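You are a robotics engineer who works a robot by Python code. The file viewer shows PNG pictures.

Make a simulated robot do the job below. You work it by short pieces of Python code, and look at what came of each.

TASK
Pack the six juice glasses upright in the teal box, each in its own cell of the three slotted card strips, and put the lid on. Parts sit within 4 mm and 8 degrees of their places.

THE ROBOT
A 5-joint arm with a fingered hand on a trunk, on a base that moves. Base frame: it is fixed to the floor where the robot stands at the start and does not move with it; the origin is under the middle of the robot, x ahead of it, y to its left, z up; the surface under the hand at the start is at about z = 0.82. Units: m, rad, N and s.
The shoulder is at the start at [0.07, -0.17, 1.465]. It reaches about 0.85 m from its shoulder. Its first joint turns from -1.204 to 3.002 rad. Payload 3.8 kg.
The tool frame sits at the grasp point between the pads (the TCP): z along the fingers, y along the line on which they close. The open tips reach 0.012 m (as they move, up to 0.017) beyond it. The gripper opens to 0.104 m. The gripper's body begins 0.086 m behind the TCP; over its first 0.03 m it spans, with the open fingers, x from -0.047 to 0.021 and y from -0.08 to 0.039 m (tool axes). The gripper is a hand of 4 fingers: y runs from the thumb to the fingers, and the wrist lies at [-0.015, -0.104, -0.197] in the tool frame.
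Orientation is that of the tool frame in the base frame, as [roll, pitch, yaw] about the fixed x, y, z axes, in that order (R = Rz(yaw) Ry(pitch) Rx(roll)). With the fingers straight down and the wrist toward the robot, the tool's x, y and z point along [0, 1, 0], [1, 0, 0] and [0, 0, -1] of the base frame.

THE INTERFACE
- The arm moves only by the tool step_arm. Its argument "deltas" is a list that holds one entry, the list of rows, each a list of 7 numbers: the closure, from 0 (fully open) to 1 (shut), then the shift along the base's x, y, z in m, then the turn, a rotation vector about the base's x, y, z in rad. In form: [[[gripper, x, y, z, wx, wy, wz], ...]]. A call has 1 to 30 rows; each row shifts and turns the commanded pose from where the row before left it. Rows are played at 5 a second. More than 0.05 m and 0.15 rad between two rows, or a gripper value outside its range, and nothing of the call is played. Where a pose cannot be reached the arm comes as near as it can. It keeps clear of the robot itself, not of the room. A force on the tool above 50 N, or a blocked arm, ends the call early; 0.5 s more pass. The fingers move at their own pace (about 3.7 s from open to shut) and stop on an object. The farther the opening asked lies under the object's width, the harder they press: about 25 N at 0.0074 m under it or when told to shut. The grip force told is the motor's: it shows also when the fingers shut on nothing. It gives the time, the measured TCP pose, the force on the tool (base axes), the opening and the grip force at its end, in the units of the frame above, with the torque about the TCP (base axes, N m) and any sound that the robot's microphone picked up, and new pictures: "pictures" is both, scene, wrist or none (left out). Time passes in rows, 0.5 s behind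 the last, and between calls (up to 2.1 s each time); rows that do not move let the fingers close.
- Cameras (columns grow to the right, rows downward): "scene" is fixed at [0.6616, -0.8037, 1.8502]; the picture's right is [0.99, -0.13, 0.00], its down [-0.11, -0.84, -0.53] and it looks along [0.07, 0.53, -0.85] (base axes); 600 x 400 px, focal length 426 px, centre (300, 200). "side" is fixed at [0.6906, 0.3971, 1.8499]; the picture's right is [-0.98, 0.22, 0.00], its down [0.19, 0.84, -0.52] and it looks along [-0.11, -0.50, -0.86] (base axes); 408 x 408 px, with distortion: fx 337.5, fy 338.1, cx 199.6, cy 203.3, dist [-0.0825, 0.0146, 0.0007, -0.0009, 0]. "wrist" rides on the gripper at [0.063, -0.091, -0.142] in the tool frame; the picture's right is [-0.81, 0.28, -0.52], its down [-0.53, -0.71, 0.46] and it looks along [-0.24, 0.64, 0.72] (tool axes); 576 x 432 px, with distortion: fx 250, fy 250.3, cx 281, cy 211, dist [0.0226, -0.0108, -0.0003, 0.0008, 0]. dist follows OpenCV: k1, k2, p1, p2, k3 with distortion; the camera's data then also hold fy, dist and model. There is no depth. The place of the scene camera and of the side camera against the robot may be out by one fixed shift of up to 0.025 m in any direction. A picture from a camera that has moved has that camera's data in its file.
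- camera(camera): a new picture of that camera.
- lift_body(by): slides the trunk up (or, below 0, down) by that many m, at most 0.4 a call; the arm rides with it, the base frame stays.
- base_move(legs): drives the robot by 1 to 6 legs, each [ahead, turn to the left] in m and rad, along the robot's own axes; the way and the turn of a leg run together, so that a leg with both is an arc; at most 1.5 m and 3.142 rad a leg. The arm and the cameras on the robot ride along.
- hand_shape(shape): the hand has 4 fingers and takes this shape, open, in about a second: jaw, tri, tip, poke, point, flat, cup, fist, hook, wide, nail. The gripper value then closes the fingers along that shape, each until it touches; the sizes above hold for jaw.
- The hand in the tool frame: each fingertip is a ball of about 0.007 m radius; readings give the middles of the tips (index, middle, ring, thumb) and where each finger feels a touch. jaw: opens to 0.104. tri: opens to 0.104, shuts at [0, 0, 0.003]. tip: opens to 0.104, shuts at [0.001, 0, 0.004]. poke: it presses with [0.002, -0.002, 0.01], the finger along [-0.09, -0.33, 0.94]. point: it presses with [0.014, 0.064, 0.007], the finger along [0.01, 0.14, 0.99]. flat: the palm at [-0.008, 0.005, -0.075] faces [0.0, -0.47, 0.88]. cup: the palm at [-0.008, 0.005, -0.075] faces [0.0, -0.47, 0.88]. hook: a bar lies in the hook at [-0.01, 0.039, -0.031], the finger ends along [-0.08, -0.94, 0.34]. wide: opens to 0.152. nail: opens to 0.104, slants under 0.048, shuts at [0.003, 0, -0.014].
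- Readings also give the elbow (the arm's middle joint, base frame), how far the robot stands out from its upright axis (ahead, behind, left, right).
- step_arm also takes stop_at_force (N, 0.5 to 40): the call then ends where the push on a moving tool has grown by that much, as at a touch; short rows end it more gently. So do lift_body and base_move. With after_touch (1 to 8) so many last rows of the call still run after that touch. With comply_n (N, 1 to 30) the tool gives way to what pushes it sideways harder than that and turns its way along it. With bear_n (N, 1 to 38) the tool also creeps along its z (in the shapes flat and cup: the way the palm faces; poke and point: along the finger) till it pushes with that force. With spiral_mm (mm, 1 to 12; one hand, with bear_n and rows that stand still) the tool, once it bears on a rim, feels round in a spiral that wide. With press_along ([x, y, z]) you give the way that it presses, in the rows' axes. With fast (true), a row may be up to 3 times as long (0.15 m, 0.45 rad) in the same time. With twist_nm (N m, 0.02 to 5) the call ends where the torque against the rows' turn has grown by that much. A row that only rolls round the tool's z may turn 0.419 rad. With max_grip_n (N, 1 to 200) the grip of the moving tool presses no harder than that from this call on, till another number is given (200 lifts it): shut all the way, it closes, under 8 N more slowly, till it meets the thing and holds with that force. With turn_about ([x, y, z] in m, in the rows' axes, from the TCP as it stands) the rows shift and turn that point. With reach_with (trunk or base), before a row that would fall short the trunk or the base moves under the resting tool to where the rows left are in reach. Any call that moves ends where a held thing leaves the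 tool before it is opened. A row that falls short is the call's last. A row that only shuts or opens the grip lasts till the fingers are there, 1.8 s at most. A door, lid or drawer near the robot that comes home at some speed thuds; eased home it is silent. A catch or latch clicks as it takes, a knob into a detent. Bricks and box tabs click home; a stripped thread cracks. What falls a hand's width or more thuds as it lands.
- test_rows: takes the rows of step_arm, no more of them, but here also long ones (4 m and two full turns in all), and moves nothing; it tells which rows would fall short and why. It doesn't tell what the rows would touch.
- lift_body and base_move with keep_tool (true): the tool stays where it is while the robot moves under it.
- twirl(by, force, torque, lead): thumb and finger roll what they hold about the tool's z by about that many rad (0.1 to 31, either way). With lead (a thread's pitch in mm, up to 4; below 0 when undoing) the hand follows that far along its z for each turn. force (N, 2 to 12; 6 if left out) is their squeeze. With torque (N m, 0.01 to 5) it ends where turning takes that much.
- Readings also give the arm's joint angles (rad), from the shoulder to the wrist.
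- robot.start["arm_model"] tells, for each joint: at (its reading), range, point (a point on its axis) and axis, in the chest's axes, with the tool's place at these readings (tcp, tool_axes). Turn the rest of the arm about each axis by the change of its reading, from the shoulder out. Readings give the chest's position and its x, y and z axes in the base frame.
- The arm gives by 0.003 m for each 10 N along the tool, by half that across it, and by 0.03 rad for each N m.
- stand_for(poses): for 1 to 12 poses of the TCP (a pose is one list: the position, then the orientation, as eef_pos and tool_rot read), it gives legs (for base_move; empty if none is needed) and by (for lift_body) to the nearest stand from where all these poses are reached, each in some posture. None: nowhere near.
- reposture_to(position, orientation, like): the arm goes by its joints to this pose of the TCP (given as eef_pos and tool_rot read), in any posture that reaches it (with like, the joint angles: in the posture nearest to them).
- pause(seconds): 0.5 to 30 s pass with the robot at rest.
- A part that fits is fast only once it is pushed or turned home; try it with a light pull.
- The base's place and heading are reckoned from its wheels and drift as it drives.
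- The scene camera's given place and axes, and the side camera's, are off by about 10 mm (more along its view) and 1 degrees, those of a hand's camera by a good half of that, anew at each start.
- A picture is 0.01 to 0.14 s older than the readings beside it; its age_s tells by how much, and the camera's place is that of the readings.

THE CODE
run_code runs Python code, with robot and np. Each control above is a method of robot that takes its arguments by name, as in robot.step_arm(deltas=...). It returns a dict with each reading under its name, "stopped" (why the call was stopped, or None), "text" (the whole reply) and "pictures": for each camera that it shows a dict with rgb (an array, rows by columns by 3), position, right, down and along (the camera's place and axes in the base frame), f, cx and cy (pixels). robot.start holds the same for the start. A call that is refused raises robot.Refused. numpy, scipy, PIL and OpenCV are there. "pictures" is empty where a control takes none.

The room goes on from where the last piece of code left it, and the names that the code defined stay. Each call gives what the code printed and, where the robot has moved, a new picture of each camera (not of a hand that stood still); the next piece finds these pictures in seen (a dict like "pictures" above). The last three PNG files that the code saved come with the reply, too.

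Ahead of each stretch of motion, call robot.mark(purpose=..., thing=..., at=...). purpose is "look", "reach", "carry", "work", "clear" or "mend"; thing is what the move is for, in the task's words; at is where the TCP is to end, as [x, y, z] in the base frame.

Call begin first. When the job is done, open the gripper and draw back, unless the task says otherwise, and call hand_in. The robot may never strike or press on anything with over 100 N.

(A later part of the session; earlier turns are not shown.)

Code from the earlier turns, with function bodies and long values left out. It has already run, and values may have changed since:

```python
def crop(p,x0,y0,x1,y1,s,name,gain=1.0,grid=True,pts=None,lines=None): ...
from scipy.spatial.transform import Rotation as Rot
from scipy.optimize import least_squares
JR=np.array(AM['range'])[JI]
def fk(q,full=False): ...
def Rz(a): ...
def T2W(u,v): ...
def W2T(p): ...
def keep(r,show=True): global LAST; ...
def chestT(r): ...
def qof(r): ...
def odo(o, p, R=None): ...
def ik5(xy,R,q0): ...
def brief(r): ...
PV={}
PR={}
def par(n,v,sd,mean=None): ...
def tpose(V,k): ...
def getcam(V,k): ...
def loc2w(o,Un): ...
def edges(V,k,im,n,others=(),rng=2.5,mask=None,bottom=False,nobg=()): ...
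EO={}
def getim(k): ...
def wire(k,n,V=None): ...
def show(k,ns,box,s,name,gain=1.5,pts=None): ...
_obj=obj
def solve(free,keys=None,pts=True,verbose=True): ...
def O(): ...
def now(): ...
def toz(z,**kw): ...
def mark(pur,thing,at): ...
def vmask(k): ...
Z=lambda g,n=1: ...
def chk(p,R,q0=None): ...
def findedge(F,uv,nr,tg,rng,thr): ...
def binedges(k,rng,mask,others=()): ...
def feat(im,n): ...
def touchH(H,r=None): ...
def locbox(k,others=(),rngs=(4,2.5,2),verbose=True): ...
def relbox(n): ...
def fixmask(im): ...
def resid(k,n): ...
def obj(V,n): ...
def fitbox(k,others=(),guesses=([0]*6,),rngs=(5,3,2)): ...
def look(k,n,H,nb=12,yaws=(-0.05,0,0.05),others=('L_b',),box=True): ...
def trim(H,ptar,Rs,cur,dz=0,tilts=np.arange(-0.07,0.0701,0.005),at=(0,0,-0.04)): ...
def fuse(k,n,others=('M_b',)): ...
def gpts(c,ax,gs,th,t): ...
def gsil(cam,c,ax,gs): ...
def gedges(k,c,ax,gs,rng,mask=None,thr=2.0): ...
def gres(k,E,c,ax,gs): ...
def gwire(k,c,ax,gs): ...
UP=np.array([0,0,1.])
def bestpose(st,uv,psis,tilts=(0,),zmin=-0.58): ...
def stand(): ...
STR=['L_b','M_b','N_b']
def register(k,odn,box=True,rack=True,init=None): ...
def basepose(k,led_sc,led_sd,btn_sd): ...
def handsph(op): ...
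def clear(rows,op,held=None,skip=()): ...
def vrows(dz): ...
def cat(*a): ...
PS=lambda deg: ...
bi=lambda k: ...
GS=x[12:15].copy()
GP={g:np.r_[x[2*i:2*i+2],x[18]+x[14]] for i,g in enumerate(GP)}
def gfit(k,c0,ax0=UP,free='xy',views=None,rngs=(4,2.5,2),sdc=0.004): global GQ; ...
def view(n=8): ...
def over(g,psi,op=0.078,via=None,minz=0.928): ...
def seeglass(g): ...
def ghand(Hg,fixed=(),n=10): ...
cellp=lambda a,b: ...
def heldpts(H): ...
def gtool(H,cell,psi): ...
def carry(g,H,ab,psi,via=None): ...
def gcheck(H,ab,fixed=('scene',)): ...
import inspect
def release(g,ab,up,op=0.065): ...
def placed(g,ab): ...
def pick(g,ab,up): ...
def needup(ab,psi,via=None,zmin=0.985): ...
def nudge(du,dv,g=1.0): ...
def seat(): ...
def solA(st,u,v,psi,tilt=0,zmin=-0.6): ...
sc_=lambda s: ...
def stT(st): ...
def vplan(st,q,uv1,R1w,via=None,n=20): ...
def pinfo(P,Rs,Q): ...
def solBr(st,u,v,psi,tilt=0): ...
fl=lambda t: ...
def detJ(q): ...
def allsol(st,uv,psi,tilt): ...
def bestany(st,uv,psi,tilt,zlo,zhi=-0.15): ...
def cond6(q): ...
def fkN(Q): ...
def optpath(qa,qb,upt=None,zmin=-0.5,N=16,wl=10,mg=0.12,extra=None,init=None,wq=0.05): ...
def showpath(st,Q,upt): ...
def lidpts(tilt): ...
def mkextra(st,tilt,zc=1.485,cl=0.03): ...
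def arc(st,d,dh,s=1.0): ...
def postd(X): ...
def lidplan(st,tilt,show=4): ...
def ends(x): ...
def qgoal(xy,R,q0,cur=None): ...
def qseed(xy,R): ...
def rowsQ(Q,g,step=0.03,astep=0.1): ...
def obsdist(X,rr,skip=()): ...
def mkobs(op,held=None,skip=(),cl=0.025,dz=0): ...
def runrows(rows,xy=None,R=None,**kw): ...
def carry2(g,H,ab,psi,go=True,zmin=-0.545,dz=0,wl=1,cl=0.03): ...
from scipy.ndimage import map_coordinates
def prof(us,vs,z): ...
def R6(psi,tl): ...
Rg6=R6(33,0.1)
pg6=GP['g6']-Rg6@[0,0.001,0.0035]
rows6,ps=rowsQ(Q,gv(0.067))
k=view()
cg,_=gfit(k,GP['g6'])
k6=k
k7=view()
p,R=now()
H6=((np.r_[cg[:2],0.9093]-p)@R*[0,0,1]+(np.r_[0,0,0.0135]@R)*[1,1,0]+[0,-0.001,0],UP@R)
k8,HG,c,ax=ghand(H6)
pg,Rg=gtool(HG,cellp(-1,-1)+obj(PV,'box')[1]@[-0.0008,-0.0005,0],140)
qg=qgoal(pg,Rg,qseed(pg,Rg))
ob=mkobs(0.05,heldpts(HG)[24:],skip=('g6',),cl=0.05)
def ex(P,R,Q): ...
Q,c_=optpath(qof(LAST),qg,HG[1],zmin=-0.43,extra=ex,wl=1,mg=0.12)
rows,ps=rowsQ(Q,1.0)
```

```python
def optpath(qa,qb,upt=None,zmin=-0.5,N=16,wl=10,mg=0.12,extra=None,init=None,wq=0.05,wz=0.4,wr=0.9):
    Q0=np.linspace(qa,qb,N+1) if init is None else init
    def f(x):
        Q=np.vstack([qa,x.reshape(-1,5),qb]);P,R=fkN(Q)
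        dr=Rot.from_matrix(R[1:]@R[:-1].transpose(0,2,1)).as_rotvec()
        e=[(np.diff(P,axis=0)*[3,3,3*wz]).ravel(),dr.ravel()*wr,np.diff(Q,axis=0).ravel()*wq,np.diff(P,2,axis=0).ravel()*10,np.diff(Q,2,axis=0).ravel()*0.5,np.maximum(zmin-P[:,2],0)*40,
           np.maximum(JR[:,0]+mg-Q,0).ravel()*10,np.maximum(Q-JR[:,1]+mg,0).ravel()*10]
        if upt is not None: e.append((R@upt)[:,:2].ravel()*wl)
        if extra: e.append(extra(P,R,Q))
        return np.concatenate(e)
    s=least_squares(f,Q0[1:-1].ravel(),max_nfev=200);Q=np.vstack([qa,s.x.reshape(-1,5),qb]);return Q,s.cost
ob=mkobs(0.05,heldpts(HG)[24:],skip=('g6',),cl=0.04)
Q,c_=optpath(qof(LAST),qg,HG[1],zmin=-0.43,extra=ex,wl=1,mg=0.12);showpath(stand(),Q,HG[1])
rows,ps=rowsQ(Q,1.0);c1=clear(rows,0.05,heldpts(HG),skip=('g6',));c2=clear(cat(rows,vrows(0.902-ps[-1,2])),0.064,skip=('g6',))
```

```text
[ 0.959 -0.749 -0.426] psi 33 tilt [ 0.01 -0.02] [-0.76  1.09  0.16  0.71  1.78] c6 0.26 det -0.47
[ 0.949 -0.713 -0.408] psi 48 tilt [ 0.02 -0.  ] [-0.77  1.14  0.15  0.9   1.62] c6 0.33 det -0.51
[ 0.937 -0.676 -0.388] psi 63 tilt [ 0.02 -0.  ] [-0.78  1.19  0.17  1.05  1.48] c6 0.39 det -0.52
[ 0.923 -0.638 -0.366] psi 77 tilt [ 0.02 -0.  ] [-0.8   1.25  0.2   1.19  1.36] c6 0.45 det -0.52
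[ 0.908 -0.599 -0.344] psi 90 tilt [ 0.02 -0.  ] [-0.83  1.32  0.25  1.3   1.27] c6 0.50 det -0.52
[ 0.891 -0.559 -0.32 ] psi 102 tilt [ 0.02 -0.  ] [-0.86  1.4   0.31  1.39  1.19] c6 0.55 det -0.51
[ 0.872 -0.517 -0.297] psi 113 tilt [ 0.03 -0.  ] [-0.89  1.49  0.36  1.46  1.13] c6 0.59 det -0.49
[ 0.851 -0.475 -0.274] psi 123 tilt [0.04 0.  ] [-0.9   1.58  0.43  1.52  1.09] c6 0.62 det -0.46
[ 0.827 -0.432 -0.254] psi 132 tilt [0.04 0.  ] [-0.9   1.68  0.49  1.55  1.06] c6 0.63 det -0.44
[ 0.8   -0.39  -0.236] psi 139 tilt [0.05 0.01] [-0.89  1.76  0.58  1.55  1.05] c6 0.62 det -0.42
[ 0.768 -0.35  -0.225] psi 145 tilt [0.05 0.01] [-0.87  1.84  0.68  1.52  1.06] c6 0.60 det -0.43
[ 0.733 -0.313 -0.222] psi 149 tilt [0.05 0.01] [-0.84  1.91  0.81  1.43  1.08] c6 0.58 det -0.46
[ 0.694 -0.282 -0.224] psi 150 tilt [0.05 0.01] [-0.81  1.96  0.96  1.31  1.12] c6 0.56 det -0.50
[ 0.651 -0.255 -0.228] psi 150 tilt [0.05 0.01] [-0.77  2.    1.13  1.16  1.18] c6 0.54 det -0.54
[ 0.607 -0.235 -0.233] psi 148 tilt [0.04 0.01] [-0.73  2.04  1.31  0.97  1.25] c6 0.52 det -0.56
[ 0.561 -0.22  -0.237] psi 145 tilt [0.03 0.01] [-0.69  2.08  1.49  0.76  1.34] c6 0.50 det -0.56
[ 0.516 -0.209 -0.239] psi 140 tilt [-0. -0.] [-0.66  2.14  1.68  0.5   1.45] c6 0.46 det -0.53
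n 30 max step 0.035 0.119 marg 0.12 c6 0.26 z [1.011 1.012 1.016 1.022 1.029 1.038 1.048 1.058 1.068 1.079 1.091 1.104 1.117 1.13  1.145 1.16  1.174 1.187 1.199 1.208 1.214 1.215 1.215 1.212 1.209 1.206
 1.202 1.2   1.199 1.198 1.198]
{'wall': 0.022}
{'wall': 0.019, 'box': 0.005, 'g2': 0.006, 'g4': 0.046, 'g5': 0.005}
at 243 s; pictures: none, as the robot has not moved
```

```python
def psisched(R,pw=1.8):
    a=np.unwrap(np.arctan2(R[:,1,1],R[:,0,1]));s=np.linspace(0,1,len(a));return a-(a[0]+(a[-1]-a[0])*(1-(1-s)**pw))
def ex(P,R,Q): return np.r_[ob(P,R,Q),(P[:,:2]-np.linspace(P[0,:2],P[-1,:2],len(P))).ravel()*1.3,psisched(R)*1.5]
Q,c_=optpath(qof(LAST),qg,HG[1],zmin=-0.43,extra=ex,wl=1,mg=0.12);showpath(stand(),Q,HG[1]);print(c_,np.abs(ob(*fkN(Q),Q)).max())
rows,ps=rowsQ(Q,1.0);c1=clear(rows,0.05,heldpts(HG),skip=('g6',));c2=clear(cat(rows,vrows(0.902-ps[-1,2])),0.064,skip=('g6',))
```

```text
[ 0.959 -0.749 -0.426] psi 33 tilt [ 0.01 -0.02] [-0.76  1.09  0.16  0.71  1.78] c6 0.26 det -0.47
[ 0.956 -0.712 -0.406] psi 45 tilt [ 0.02 -0.01] [-0.77  1.14  0.17  0.85  1.67] c6 0.32 det -0.50
[ 0.951 -0.675 -0.385] psi 56 tilt [ 0.02 -0.01] [-0.79  1.2   0.18  0.97  1.58] c6 0.37 det -0.50
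[ 0.944 -0.637 -0.363] psi 67 tilt [ 0.03 -0.01] [-0.8   1.26  0.21  1.07  1.51] c6 0.43 det -0.50
[ 0.935 -0.596 -0.34 ] psi 77 tilt [ 0.03 -0.01] [-0.82  1.33  0.24  1.16  1.45] c6 0.48 det -0.48
[ 0.923 -0.554 -0.315] psi 86 tilt [ 0.04 -0.01] [-0.83  1.41  0.29  1.23  1.41] c6 0.53 det -0.46
[ 0.908 -0.51  -0.29 ] psi 95 tilt [ 0.04 -0.  ] [-0.84  1.49  0.33  1.29  1.39] c6 0.57 det -0.43
[ 0.89  -0.465 -0.267] psi 103 tilt [0.05 0.  ] [-0.84  1.57  0.39  1.34  1.37] c6 0.60 det -0.41
[ 0.867 -0.419 -0.246] psi 110 tilt [0.06 0.  ] [-0.84  1.66  0.46  1.36  1.36] c6 0.61 det -0.39
[ 0.839 -0.375 -0.23 ] psi 117 tilt [0.07 0.01] [-0.82  1.73  0.55  1.36  1.36] c6 0.61 det -0.40
[ 0.805 -0.334 -0.222] psi 123 tilt [0.07 0.01] [-0.81  1.8   0.66  1.31  1.36] c6 0.59 det -0.43
[ 0.766 -0.296 -0.221] psi 128 tilt [0.07 0.01] [-0.79  1.87  0.8   1.24  1.35] c6 0.57 det -0.48
[ 0.722 -0.265 -0.225] psi 132 tilt [0.07 0.02] [-0.77  1.92  0.96  1.13  1.36] c6 0.55 det -0.54
[ 0.674 -0.241 -0.231] psi 136 tilt [0.06 0.02] [-0.75  1.97  1.13  1.01  1.36] c6 0.53 det -0.58
[ 0.622 -0.224 -0.235] psi 138 tilt [0.05 0.01] [-0.72  2.02  1.31  0.87  1.38] c6 0.51 det -0.59
[ 0.569 -0.214 -0.238] psi 140 tilt [0.04 0.01] [-0.69  2.07  1.49  0.71  1.4 ] c6 0.49 det -0.58
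[ 0.516 -0.209 -0.239] psi 140 tilt [-0. -0.] [-0.66  2.14  1.68  0.5   1.45] c6 0.46 det -0.53
0.4920122019757976 0.032321229145695296
n 30 max step 0.033 0.110 marg 0.12 c6 0.26 z [1.011 1.013 1.018 1.025 1.035 1.046 1.059 1.073 1.087 1.103 1.119 1.135 1.15  1.164 1.178 1.19  1.201 1.209 1.214 1.216 1.216 1.214 1.211 1.208 1.204 1.202
 1.2   1.199 1.198 1.198 1.198]
{'poster': 0.053, 'wall': 0.021}
{'wall': 0.018, 'box': 0.005, 'g2': 0.006, 'g4': 0.046, 'g5': 0.005}
at 243 s; pictures: none, as the robot has not moved
```

```python
def bezQ(qa,qb,via,pw,N=24):
    c,Rc=odo(O(),*chestT(LAST));pa,Ra=fk(qa);pb,Rb=fk(qb);w=Rot.from_matrix(Rb@Ra.T).as_rotvec();a,b=pa[:2],pb[:2]
    m=(a+b)/2 if via is None else 2*(Rc.T@(np.r_[T2W(*via)[:2],c[2]]-c))[:2]-(a+b)/2;Q=[qa]
    for s in np.linspace(0,1,N+1)[1:]: Q.append(ik5((1-s)**2*a+2*s*(1-s)*m+s*s*b,Rot.from_rotvec(w*(1-(1-s)**pw)).as_matrix()@Ra,Q[-1])[0])
    return np.array(Q)
for via,pw in((None,2.5),((0.775,-0.455),2),((0.79,-0.445),2)):
    Q=bezQ(qof(LAST),qg,via,pw);rows,ps=rowsQ(Q,1.0);c1=clear(rows,0.05,heldpts(HG),skip=('g6',))
```

```text
n 30 max step 0.034 0.114 marg 0.11 c6 0.26 z [1.011 1.009 1.005 1.    0.994 0.986 0.979 0.973 0.968 0.963 0.961 0.959 0.96  0.961 0.964 0.969 0.975 0.982 0.991 1.002 1.014 1.029 1.046 1.065 1.087 1.11
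 1.135 1.159 1.178 1.191 1.198]
{'wall': 0.023, 'lid': 0.01, 'handle': -0.006, 'pl2': 0.033}
n 30 max step 0.032 0.108 marg 0.12 c6 0.26 z [1.011 1.009 1.005 1.    0.994 0.987 0.982 0.978 0.976 0.975 0.975 0.977 0.98  0.985 0.99  0.996 1.003 1.01  1.019 1.029 1.04  1.052 1.067 1.083 1.101 1.121
 1.143 1.164 1.181 1.192 1.198]
{'wall': 0.022, 'lid': 0.025, 'handle': -0.004}
n 30 max step 0.032 0.107 marg 0.12 c6 0.26 z [1.011 1.009 1.007 1.004 1.    0.997 0.994 0.992 0.992 0.992 0.994 0.997 1.001 1.005 1.01  1.015 1.021 1.028 1.035 1.043 1.053 1.064 1.076 1.091 1.107 1.125
 1.146 1.165 1.181 1.192 1.198]
{'poster': 0.051, 'wall': 0.022, 'lid': 0.042, 'handle': 0.007}
at 243 s; pictures: none, as the robot has not moved
```

```python
for via,pw in(((0.80,-0.45),2.6),((0.81,-0.455),2.6),((0.815,-0.45),2.2)):
    Q=bezQ(qof(LAST),qg,via,pw);rows,ps=rowsQ(Q,1.0);c1=clear(rows,0.05,heldpts(HG),skip=('g6',))
```

```text
n 30 max step 0.034 0.114 marg 0.11 c6 0.26 z [1.011 1.012 1.014 1.017 1.022 1.027 1.033 1.037 1.041 1.045 1.047 1.049 1.051 1.051 1.051 1.051 1.051 1.052 1.053 1.057 1.062 1.069 1.078 1.09  1.105 1.123
 1.143 1.164 1.18  1.192 1.198]
{'poster': 0.051, 'wall': 0.022, 'handle': 0.055}
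n 30 max step 0.034 0.115 marg 0.09 c6 0.26 z [1.011 1.012 1.016 1.021 1.028 1.037 1.045 1.052 1.059 1.064 1.067 1.069 1.07  1.069 1.066 1.064 1.062 1.06  1.06  1.062 1.065 1.071 1.08  1.091 1.105 1.123
 1.143 1.163 1.18  1.192 1.198]
{'poster': 0.05, 'wall': 0.022}
n 30 max step 0.033 0.110 marg 0.12 c6 0.26 z [1.011 1.012 1.013 1.016 1.02  1.025 1.03  1.034 1.038 1.042 1.045 1.047 1.05  1.051 1.052 1.053 1.055 1.056 1.059 1.062 1.068 1.075 1.084 1.096 1.11  1.126
 1.146 1.165 1.181 1.192 1.198]
{'poster': 0.046, 'wall': 0.022, 'handle': 0.051}
at 243 s; pictures: none, as the robot has not moved
```

```python
Q=bezQ(qof(LAST),qg,(0.795,-0.452),2.55);rows,ps=rowsQ(Q,1.0);c1=clear(rows,0.05,heldpts(HG),skip=('g6',));assert c1>0.02
runrows(rows,pg,Rg)
toz(1.0)
k,HG2,top,bot=gcheck(HG,(-1,-1),fixed=())
p,R=now();B_=obj(PV,'box')[1];print('by kinematics',(p+R@HG[0]-cellp(-1,-1))@B_*1000,(p+R@(HG[0]-HG[1]*GS[2])-cellp(-1,-1))@B_*1000)
```

```text
n 30 max step 0.034 0.113 marg 0.11 c6 0.26 z [1.011 1.011 1.013 1.015 1.019 1.022 1.026 1.029 1.032 1.034 1.036 1.037 1.039 1.04  1.04  1.041 1.042 1.043 1.046 1.051 1.057 1.065 1.075 1.088 1.104 1.122
 1.143 1.163 1.18  1.192 1.198]
{'poster': 0.054, 'wall': 0.022, 'handle': 0.046}
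{'stopped': None, 'clock': 249.6, 'eef_pos': [0.5331, -0.1413, 1.1954], 'tool_rot': [3.064, 0.073, -2.142], 'force': [-0.5, -0.6, -1.3], 'wrist_torque': [0.04, -0.02, 0.0], 'opening': 0.0488, 'finger_force': 9.8, 'fingertips': [[0.009, 0.0309, 0.0046], [-0.0091, 0.0312, 0.004], [-0.0251, -0.0039, -0.0643], [-0.0005, -0.0343, 0.0031]], 'touch': [[0.0079, 0.0263, 0.0029], [-0.0079, 0.0264, 0.0028], None, [0.0012, -0.0293, 0.0038]], 'joint angles': [-0.665, 2.136, 0.0, 1.688, 0.0, 0.494, 1.447], "joints allow a turn about the tool's z of": [0.0, 0.0], 'trunk travel left (down, up)': [-0.89, 0.05], 'chest position': [0.2262, -0.6777, 1.4391]}
err [ 0.0547 -0.3633] [-0.0017 -0.0033 -0.0026] z 1.1964023423773291
{'stopped': None, 'clock': 252.4, 'eef_pos': [0.5326, -0.1427, 1.0019], 'tool_rot': [3.062, 0.073, -2.142], 'force': [-0.7, 0.0, -0.7], 'wrist_torque': [0.01, -0.02, 0.0], 'opening': 0.0488, 'finger_force': 10.0, 'fingertips': [[0.0091, 0.0303, 0.0042], [-0.0091, 0.0312, 0.004], [-0.0251, -0.0039, -0.0643], [-0.0005, -0.0343, 0.0031]], 'touch': [[0.0082, 0.0266, 0.0038], [-0.0086, 0.0258, 0.003], None, [0.0008, -0.0286, 0.0036]], 'joint angles': [-0.663, 2.136, 0.0, 1.686, 0.0, 0.497, 1.449], 'trunk travel left (down, up)': [-0.693, 0.247], 'chest position': [0.2259, -0.6777, 1.2414]}
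glass fit n [28] good 24.0 med 0.15 shift [-0.0536  0.0609  0.0466] tilt [-0.0016  0.0094]
in hand [ -1.8773   0.1782 -10.8384] [-0.0797  0.0858 -0.9931]
box moved [ 1.2073 -1.3041  0.5279] [ 0.0037  0.0059 -0.0063] score 15.299029351330251
top [ -2.7178   0.3761 129.7096] bottom [-2.1493 -0.7593 43.3426]
by kinematics [ -1.1113  -1.25   130.1568] [-0.9528 -1.3648 43.7807]
at 252 s; pictures: scene, wrist, side, a.png, b.png
```

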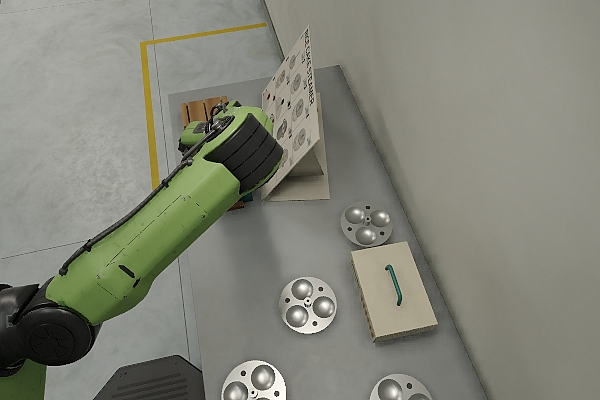

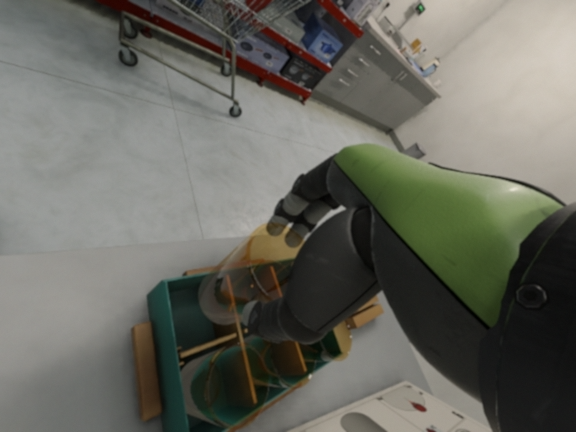

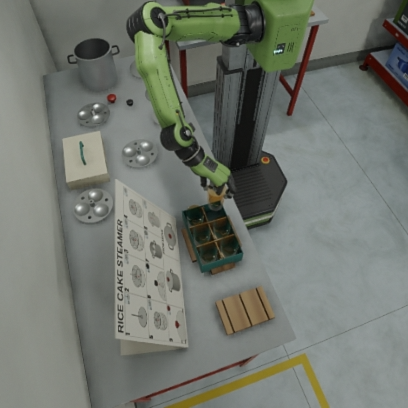

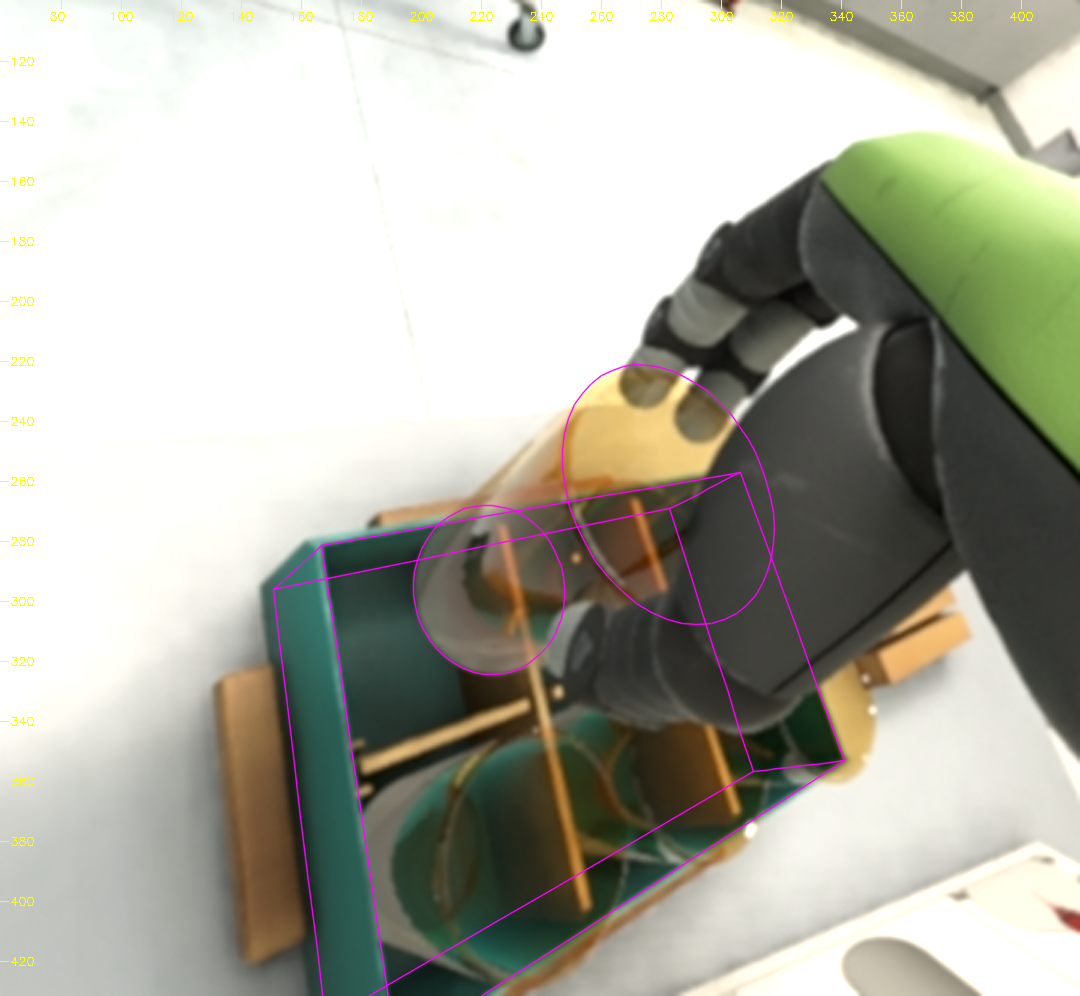

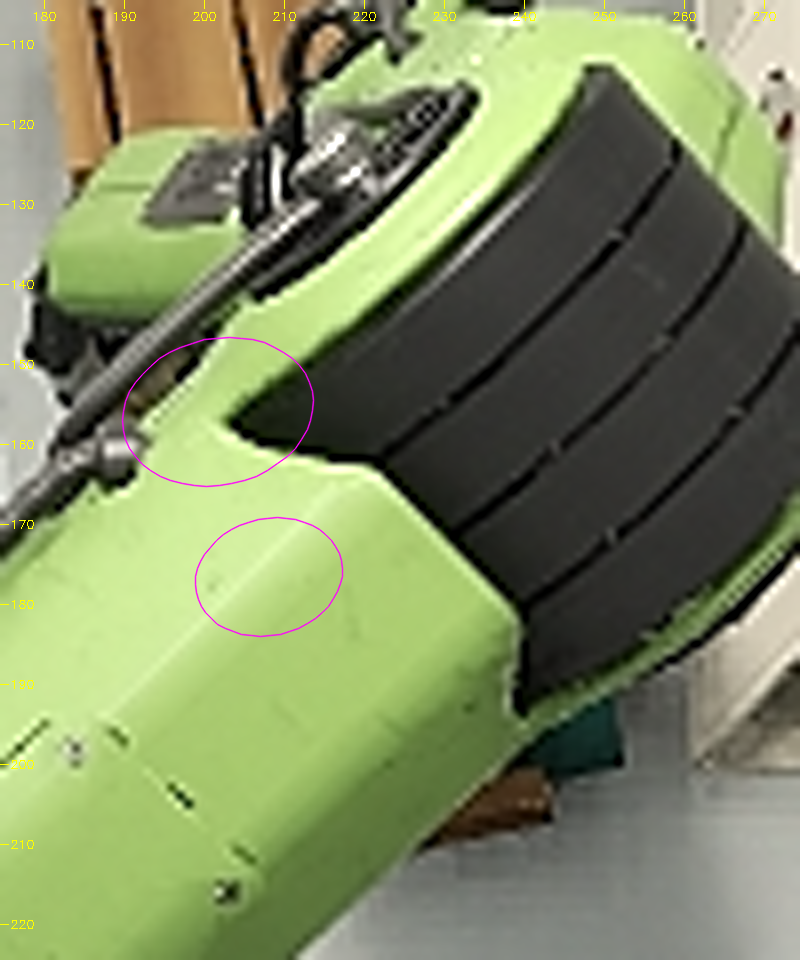

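```python
seat()
p,R=now();print('by kinematics',(p+R@HG[0]-cellp(-1,-1))@B_*1000)
k=view();fitbox(k,STR);print('by box fit',(p+R@HG[0]-cellp(-1,-1))@B_*1000);crop(getim(k),60,100,420,432,3,'a.png',1.7,lines=wire(k,'bin'));PV['bd'][:]=0
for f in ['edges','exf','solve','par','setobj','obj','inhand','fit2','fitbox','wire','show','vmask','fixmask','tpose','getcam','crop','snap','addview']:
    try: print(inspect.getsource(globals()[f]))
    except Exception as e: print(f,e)
print(PV['lid'],PV['lidS'],[k_ for k_ in EO if 'lid' in k_[1]],k6,k7,k8)
```

```text
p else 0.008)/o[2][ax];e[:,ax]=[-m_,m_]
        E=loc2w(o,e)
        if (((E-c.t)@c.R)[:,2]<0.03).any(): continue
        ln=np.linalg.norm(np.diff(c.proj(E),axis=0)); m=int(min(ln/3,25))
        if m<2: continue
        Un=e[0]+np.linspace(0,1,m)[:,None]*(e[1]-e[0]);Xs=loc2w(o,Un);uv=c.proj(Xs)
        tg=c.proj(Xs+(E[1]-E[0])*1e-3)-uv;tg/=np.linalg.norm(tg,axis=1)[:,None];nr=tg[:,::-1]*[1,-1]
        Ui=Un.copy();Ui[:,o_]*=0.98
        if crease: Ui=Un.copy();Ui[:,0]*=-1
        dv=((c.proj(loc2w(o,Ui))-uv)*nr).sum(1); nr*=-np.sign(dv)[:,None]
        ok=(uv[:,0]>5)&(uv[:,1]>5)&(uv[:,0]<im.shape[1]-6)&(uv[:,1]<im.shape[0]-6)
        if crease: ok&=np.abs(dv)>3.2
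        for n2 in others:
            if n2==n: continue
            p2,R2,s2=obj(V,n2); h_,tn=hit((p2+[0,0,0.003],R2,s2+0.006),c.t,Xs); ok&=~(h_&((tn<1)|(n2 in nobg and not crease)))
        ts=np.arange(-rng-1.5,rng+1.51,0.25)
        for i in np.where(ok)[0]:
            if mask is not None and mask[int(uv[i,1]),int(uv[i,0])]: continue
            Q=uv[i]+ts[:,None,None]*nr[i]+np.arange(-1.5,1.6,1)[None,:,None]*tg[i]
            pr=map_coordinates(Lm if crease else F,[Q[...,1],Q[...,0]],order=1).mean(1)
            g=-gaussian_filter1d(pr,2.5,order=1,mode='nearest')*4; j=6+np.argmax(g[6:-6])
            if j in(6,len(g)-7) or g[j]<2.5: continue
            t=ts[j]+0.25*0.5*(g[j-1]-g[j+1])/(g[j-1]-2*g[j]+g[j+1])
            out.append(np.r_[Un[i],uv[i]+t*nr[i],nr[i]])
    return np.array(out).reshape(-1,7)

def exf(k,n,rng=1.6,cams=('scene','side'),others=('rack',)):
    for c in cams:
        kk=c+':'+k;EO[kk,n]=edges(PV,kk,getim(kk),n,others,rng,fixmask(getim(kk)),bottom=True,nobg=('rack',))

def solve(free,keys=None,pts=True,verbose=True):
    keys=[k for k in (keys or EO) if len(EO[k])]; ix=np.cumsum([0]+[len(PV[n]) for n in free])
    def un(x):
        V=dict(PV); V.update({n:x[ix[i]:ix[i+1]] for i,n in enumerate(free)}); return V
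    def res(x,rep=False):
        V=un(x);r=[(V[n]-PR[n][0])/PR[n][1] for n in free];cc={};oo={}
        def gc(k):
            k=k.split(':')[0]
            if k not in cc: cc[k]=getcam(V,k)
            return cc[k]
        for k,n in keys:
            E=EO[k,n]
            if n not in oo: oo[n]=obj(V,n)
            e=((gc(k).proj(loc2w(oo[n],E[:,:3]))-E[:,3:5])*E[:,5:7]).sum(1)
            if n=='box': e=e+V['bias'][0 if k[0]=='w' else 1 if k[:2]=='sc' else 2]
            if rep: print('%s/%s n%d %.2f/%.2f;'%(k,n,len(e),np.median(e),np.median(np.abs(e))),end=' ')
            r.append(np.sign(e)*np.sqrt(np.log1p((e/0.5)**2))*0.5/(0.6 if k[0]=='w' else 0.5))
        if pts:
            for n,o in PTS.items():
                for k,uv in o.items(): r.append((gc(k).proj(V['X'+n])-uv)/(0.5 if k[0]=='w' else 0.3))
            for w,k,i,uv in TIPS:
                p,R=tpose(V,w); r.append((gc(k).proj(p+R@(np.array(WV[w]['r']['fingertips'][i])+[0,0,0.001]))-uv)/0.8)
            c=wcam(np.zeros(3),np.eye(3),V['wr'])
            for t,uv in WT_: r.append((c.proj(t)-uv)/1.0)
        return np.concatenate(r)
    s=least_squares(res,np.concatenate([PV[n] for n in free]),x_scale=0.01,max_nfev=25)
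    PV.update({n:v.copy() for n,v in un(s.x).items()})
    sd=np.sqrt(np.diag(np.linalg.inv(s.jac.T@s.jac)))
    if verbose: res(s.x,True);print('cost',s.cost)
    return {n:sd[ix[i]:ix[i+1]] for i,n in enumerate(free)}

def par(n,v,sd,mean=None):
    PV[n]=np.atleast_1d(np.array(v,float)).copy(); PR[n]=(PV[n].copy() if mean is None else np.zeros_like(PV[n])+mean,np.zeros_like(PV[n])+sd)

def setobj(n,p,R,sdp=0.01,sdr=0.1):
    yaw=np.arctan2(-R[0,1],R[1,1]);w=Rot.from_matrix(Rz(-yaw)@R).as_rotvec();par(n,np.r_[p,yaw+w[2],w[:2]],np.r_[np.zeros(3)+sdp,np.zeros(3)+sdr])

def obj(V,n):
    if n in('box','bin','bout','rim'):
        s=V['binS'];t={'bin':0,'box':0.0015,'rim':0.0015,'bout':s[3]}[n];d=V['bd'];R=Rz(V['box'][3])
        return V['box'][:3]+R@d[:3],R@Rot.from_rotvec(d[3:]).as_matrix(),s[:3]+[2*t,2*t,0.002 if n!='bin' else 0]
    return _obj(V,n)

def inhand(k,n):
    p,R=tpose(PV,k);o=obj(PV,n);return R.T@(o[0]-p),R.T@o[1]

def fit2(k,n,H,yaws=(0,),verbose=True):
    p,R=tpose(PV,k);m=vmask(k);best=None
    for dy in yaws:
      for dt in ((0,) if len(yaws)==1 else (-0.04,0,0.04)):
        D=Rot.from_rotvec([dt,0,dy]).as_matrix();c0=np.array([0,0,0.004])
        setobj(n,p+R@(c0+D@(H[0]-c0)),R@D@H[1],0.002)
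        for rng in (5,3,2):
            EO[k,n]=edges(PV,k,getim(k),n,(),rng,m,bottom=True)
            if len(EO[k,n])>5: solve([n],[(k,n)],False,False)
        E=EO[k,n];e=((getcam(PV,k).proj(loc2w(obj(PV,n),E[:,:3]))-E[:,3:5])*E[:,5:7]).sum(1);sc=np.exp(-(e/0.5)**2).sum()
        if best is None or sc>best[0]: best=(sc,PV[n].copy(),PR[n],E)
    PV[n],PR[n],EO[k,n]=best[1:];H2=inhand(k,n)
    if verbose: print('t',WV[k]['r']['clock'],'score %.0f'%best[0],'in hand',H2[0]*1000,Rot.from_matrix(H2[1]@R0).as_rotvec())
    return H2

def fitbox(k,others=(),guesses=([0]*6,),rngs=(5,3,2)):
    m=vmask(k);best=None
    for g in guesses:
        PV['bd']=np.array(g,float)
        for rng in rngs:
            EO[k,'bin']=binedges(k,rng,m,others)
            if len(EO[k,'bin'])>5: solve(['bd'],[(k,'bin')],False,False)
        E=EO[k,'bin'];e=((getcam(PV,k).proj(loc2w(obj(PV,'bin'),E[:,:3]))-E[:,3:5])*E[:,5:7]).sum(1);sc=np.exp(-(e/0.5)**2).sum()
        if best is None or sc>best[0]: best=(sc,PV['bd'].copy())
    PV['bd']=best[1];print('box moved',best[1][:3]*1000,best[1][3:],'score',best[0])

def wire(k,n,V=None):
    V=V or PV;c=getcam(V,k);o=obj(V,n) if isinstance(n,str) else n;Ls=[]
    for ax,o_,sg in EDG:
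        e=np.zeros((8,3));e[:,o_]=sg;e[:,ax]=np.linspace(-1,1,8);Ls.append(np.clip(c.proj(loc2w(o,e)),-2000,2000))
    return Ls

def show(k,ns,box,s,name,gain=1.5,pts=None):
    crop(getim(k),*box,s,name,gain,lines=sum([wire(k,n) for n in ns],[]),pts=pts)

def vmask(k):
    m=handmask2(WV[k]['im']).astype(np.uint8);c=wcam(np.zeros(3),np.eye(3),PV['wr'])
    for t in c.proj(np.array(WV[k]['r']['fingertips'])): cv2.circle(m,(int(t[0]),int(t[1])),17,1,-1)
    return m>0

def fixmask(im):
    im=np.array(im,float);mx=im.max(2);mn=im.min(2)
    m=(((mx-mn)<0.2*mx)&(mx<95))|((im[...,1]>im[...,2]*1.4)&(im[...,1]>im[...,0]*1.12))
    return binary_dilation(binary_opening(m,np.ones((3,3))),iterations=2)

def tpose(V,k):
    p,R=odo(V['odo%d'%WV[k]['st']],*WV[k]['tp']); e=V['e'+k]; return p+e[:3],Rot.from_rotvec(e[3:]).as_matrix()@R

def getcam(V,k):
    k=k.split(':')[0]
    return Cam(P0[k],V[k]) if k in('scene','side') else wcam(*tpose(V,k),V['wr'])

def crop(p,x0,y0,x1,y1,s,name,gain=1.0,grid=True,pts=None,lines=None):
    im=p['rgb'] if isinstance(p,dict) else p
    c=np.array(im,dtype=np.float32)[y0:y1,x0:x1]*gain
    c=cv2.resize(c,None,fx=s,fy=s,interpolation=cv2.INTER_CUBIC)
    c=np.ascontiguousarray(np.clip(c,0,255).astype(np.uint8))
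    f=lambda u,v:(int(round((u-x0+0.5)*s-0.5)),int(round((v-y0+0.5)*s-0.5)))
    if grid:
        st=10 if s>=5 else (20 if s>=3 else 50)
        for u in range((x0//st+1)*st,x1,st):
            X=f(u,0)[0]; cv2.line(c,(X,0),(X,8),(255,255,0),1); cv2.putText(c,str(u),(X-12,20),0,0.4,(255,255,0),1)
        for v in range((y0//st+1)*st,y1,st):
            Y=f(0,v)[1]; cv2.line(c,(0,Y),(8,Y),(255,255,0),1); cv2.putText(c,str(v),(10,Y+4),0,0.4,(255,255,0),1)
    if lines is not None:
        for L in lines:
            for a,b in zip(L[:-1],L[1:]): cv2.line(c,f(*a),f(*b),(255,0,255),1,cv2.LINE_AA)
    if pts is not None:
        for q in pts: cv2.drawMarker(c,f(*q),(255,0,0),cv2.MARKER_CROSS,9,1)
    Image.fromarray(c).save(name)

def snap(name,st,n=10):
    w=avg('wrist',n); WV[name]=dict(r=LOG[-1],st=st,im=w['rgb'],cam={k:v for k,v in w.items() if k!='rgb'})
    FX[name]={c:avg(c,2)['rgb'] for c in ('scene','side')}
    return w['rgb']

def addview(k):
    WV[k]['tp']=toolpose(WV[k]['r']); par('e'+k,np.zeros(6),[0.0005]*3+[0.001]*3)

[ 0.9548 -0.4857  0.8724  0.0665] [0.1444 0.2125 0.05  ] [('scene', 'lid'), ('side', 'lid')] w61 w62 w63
at 256 s; pictures: scene, wrist, side, a.png
```

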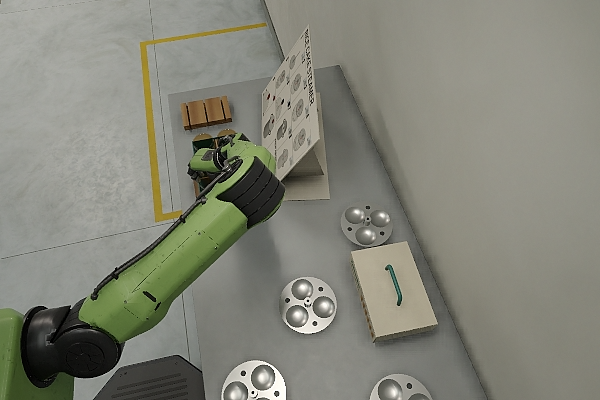

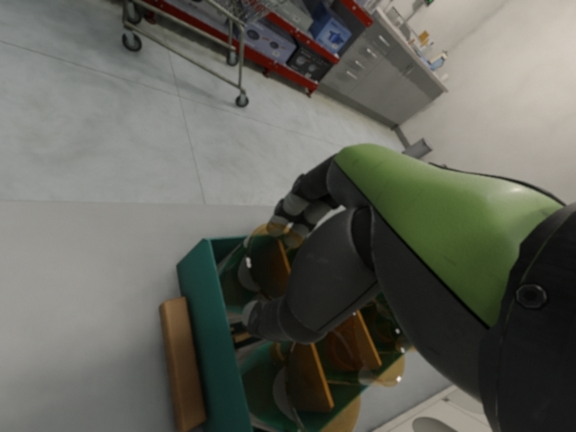

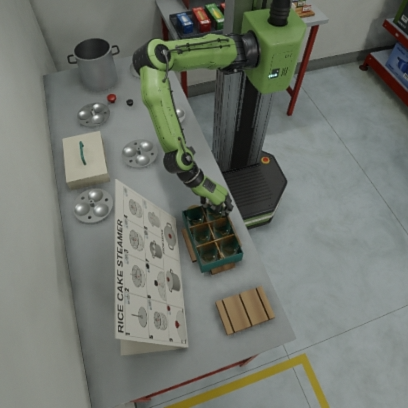

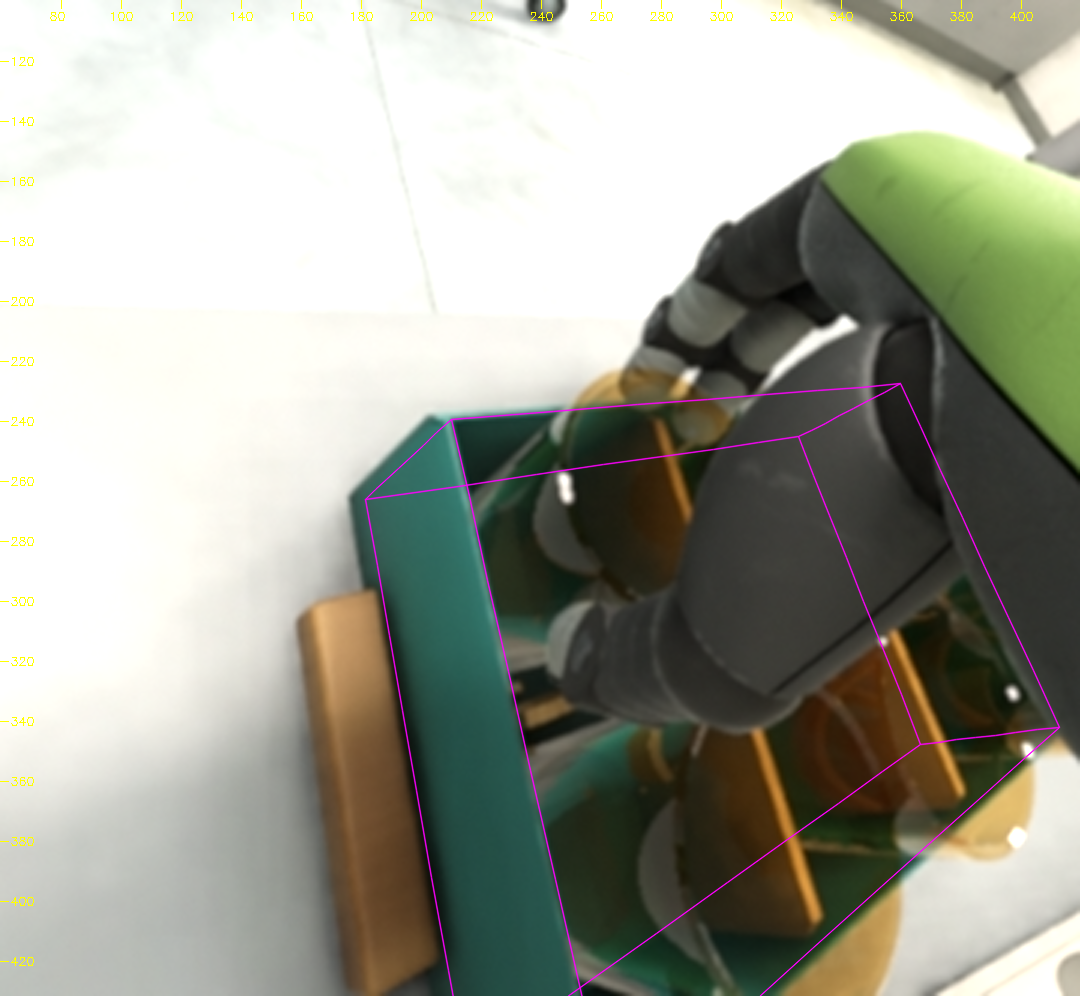

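```python
print(LAST['stopped'],now()[0],LAST['force'],LAST['fingertips'])
p,R=now();print('by kinematics',(p+R@HG[0]-cellp(-1,-1))@B_*1000)
fitbox(k,STR);print('by box fit',(p+R@HG[0]-cellp(-1,-1))@B_*1000);PV['bd'][:]=0
kF=k
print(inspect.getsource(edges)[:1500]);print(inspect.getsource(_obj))
show(k6,['lid'],(0,60,220,380),4,'a.png',1.2)
show(k7,['lid'],(0,0,280,340),3,'b.png',1.2)
```

```text
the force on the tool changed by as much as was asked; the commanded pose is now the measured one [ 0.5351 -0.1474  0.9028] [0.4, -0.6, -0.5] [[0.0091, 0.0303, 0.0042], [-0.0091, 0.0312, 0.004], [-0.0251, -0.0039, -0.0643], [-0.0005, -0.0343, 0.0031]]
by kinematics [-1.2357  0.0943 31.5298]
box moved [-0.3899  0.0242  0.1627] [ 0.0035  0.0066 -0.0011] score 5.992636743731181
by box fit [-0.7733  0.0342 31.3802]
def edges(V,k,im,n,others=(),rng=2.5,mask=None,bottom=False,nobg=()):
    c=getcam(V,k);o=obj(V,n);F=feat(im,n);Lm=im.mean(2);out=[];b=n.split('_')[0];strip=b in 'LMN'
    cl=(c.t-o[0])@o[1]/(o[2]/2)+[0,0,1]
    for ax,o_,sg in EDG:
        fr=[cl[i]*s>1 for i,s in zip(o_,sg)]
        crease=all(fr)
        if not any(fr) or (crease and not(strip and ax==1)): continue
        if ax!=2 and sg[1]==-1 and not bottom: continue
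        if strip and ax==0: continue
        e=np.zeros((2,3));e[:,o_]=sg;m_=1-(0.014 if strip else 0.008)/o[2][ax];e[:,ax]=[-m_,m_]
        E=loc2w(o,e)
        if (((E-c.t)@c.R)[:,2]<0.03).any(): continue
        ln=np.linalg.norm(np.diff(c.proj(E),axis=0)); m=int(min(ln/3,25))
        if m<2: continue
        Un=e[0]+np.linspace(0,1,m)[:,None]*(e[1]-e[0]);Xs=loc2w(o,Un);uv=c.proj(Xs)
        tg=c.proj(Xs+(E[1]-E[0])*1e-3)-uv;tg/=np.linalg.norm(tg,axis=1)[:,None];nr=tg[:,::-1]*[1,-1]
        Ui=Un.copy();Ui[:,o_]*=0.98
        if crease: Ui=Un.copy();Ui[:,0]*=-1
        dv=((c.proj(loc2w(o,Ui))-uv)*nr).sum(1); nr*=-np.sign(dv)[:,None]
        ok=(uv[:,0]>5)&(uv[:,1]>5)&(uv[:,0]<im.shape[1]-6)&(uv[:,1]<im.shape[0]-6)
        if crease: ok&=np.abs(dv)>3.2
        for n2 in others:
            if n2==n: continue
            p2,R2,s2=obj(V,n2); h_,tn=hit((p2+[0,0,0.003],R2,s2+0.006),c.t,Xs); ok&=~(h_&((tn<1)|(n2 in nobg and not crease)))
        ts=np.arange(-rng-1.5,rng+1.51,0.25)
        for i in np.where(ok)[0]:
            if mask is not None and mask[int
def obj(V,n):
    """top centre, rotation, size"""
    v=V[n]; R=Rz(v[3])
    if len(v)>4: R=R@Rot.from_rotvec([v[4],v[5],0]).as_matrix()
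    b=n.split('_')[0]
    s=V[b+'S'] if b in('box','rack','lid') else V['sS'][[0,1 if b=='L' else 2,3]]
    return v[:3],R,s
at 256 s; pictures: a.png, b.png
```

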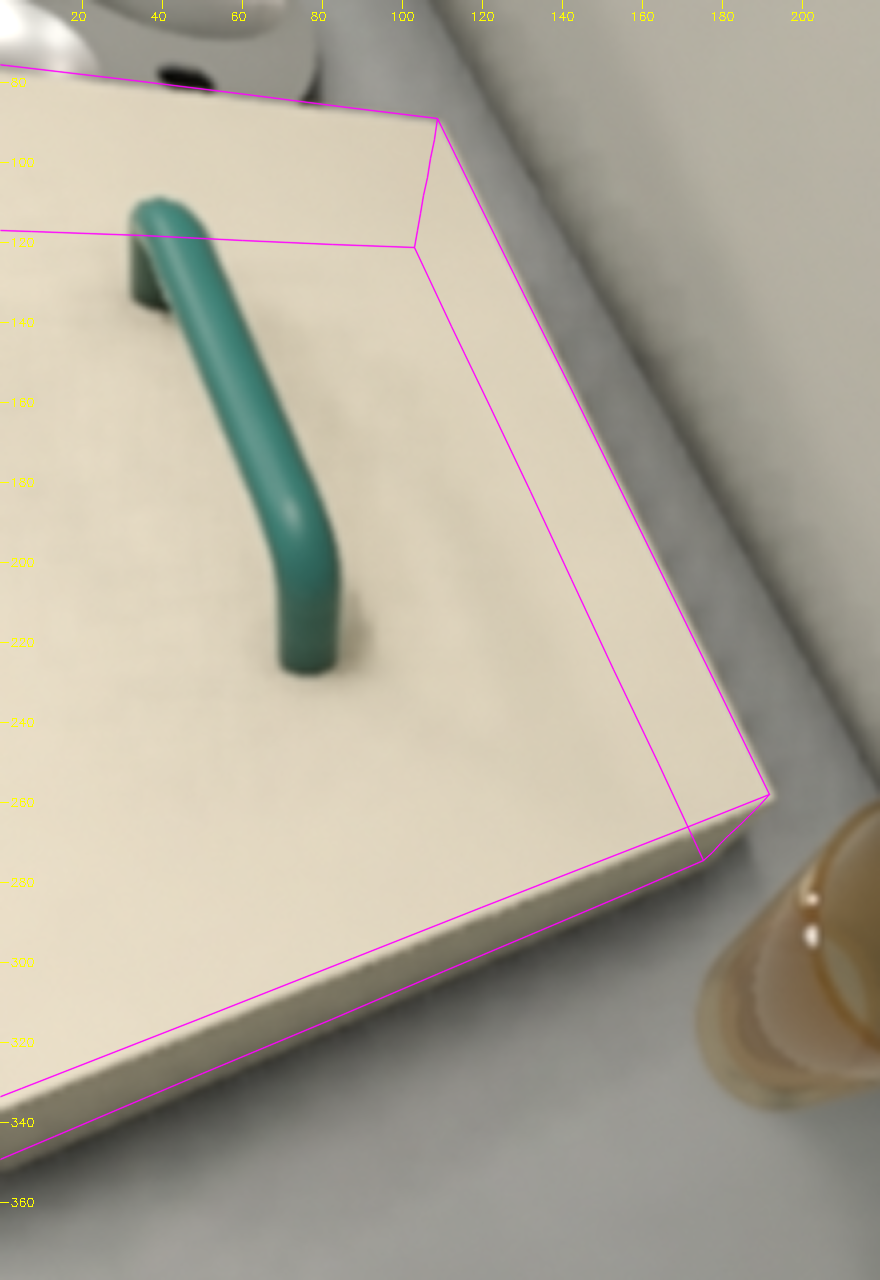

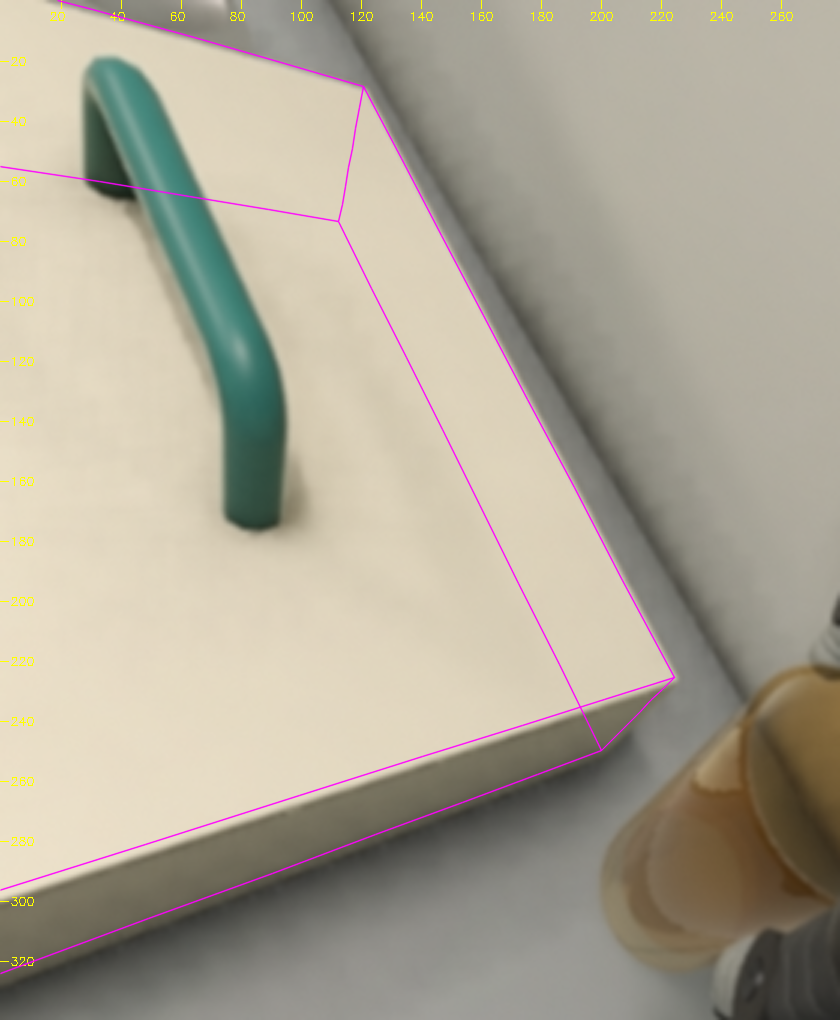

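```python
from scipy.ndimage import gaussian_filter1d
def topedges(k,n,rng=3,mask=None,zl=0,which=None,sgn=1,ft=None,thr=4):
    im=np.array(getim(k),float);c=getcam(PV,k);o=obj(PV,n);F=im.mean(2) if ft is None else ft(im);out=[]
    for j,(ax,sg) in enumerate(((1,-1),(1,1),(0,-1),(0,1))):
        if which is not None and j not in which: continue
        m=40 if k[0]=='w' else 20;Un=np.zeros((m,3));Un[:,ax]=np.linspace(-0.92,0.92,m);Un[:,1-ax]=sg;Un[:,2]=1+zl
        Xs=loc2w(o,Un);d=np.zeros(3);d[ax]=1e-3
        if (((Xs-c.t)@c.R)[:,2]<0.02).all(): continue
        uv=c.proj(Xs);tg=c.proj(loc2w(o,Un+d))-uv;tg/=np.linalg.norm(tg,axis=1)[:,None];nr=tg[:,::-1]*[1,-1]
        Ui=Un.copy();Ui[:,1-ax]*=0.98;nr*=-np.sign(((c.proj(loc2w(o,Ui))-uv)*nr).sum(1))[:,None]
        cz=(Xs-c.t)@c.R;ok=(uv[:,0]>6)&(uv[:,1]>6)&(uv[:,0]<im.shape[1]-7)&(uv[:,1]<im.shape[0]-7)&(cz[:,2]>0.45*np.linalg.norm(cz,axis=1))
        ts=np.arange(-rng-1.5,rng+1.51,0.25)
        for i in np.where(ok)[0]:
            if mask is not None and mask[int(uv[i,1]),int(uv[i,0])]: continue
            Q_=uv[i]+ts[:,None,None]*nr[i]+np.arange(-1.5,1.6,1)[None,:,None]*tg[i]
            pr=map_coordinates(F,[Q_[...,1],Q_[...,0]],order=1).mean(1);g=-sgn*gaussian_filter1d(pr,2.5,order=1,mode='nearest')*4;jj=6+np.argmax(g[6:-6])
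            if jj in(6,len(g)-7) or g[jj]<thr: continue
            t=ts[jj]+0.125*(g[jj-1]-g[jj+1])/(g[jj-1]-2*g[jj]+g[jj+1]);out.append(np.r_[Un[i],uv[i]+t*nr[i],nr[i]])
    return np.array(out).reshape(-1,7)
print(loc2w(obj(PV,'lid'),np.array([[0,0,1.],[0,0,-1.]])),PR['lid'],PR['lidS'])
par('lid',PV['lid'],[0.005,0.005,0.005,0.05]);par('lidS',PV['lidS'],[0.005,0.005,1e-4])
ks=[k6,k7,k8,'w56','scene:'+kF,'side:'+kF]
for rng in(4,2.5,2):
    for kk in ks: EO[kk,'lid']=topedges(kk,'lid',rng if kk[0]=='w' else 2,vmask(kk) if kk[0]=='w' else None)
    sd=solve(['lid','lidS']+['e'+kk for kk in ks[:4]],[(kk,'lid') for kk in ks],False,rng==2)
print(PV['lid'],PV['lidS'],sd['lid'],sd['lidS'],[PV['e'+kk]*1000 for kk in ks[:4]])
def hwire(k,n,h,r,L=0.035):
    c=getcam(PV,k);o=obj(PV,n);out=[]
    for sg in(-1,1):
        A=o[0]+np.array([[0,y,h] for y in np.linspace(-L,L,9)])@o[1].T;nn=np.cross(A-c.t,o[1][:,1]);nn/=np.linalg.norm(nn,axis=1)[:,None];out.append(c.proj(A+sg*r*nn))
    return out
def tealf(im): im=np.array(im,float);return np.clip((im[...,1]-im[...,0])/(im.mean(2)+10),-0.1,0.3)
for kk in ks:
    if kk=='w56': continue
    c=getcam(PV,kk);o=obj(PV,'lid');F=np.array(getim(kk),float)[...,0];xs=np.arange(-0.015,0.0151,0.0005)
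    X=np.array([[o[0]+o[1]@[x,y,0.025] for x in xs] for y in np.linspace(-0.025,0.025,15)]);uv=c.proj(X.reshape(-1,3)).reshape(15,-1,2);pr=map_coordinates(F,[uv[...,1],uv[...,0]],order=1).mean(0)
    g=gaussian_filter1d(pr,1,order=1);a,b=xs[g.argmin()],xs[g.argmax()];d=(c.t-o[0]-[0,0,0.025])@o[1]
    print(kk,'centre %.1f width %.1f slope %.2f -> h %.1f'%((a+b)*500,(b-a)*1000*d[2]/np.hypot(d[0],d[2]),d[0]/d[2],25-(a+b)*500/(d[0]/d[2])))
crop(getim(k7),0,0,280,340,3,'b.png',1.2,lines=wire(k7,'lid')+hwire(k7,'lid',0.025,0.005))
crop(getim('w56'),260,270,440,432,5,'a.png',1.2,lines=wire('w56','lid')+hwire('w56','lid',0.025,0.005))
```

```text
[[ 0.9548 -0.4857  0.8724]
 [ 0.9548 -0.4857  0.8224]] (array([ 0.9577, -0.487 ,  0.8656,  0.075 ]), array([0.1, 0.1, 0.1, 0.1])) (array([0.1475, 0.2137, 0.05  ]), array([0.01 , 0.01 , 0.005]))
w61/lid n96 -0.01/0.04; w62/lid n89 -0.00/0.05; w63/lid n99 -0.02/0.05; w56/lid n48 -0.05/0.05; scene:w65/lid n80 0.04/0.12; side:w65/lid n80 0.03/0.08; cost 19.978184630220664
[ 0.9544 -0.4862  0.8714  0.0687] [0.1475 0.2139 0.05  ] [0.0002 0.0002 0.0003 0.0009] [0.0003 0.0003 0.0001] [array([-0.2695,  0.3573,  0.0663,  0.1897,  0.2262, -0.0152]), array([-0.3081,  0.1397, -0.1297, -0.261 ,  0.1028,  0.1691]), array([-1.0583, -0.3401, -0.1531, -0.0497,  0.732 ,  0.6884]), array([-0.9583,  0.6247, -0.7837, -0.1035,  1.0511,  0.6686])]
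w61 centre 2.0 width 9.8 slope -0.20 -> h 34.8
w62 centre 3.0 width 9.6 slope -0.31 -> h 34.8
w63 centre 1.8 width 9.4 slope -0.17 -> h 35.4
scene:w65 centre 2.0 width 9.5 slope -0.31 -> h 31.4
side:w65 centre 1.0 width 9.8 slope -0.19 -> h 30.1
at 256 s; pictures: b.png, a.png
```

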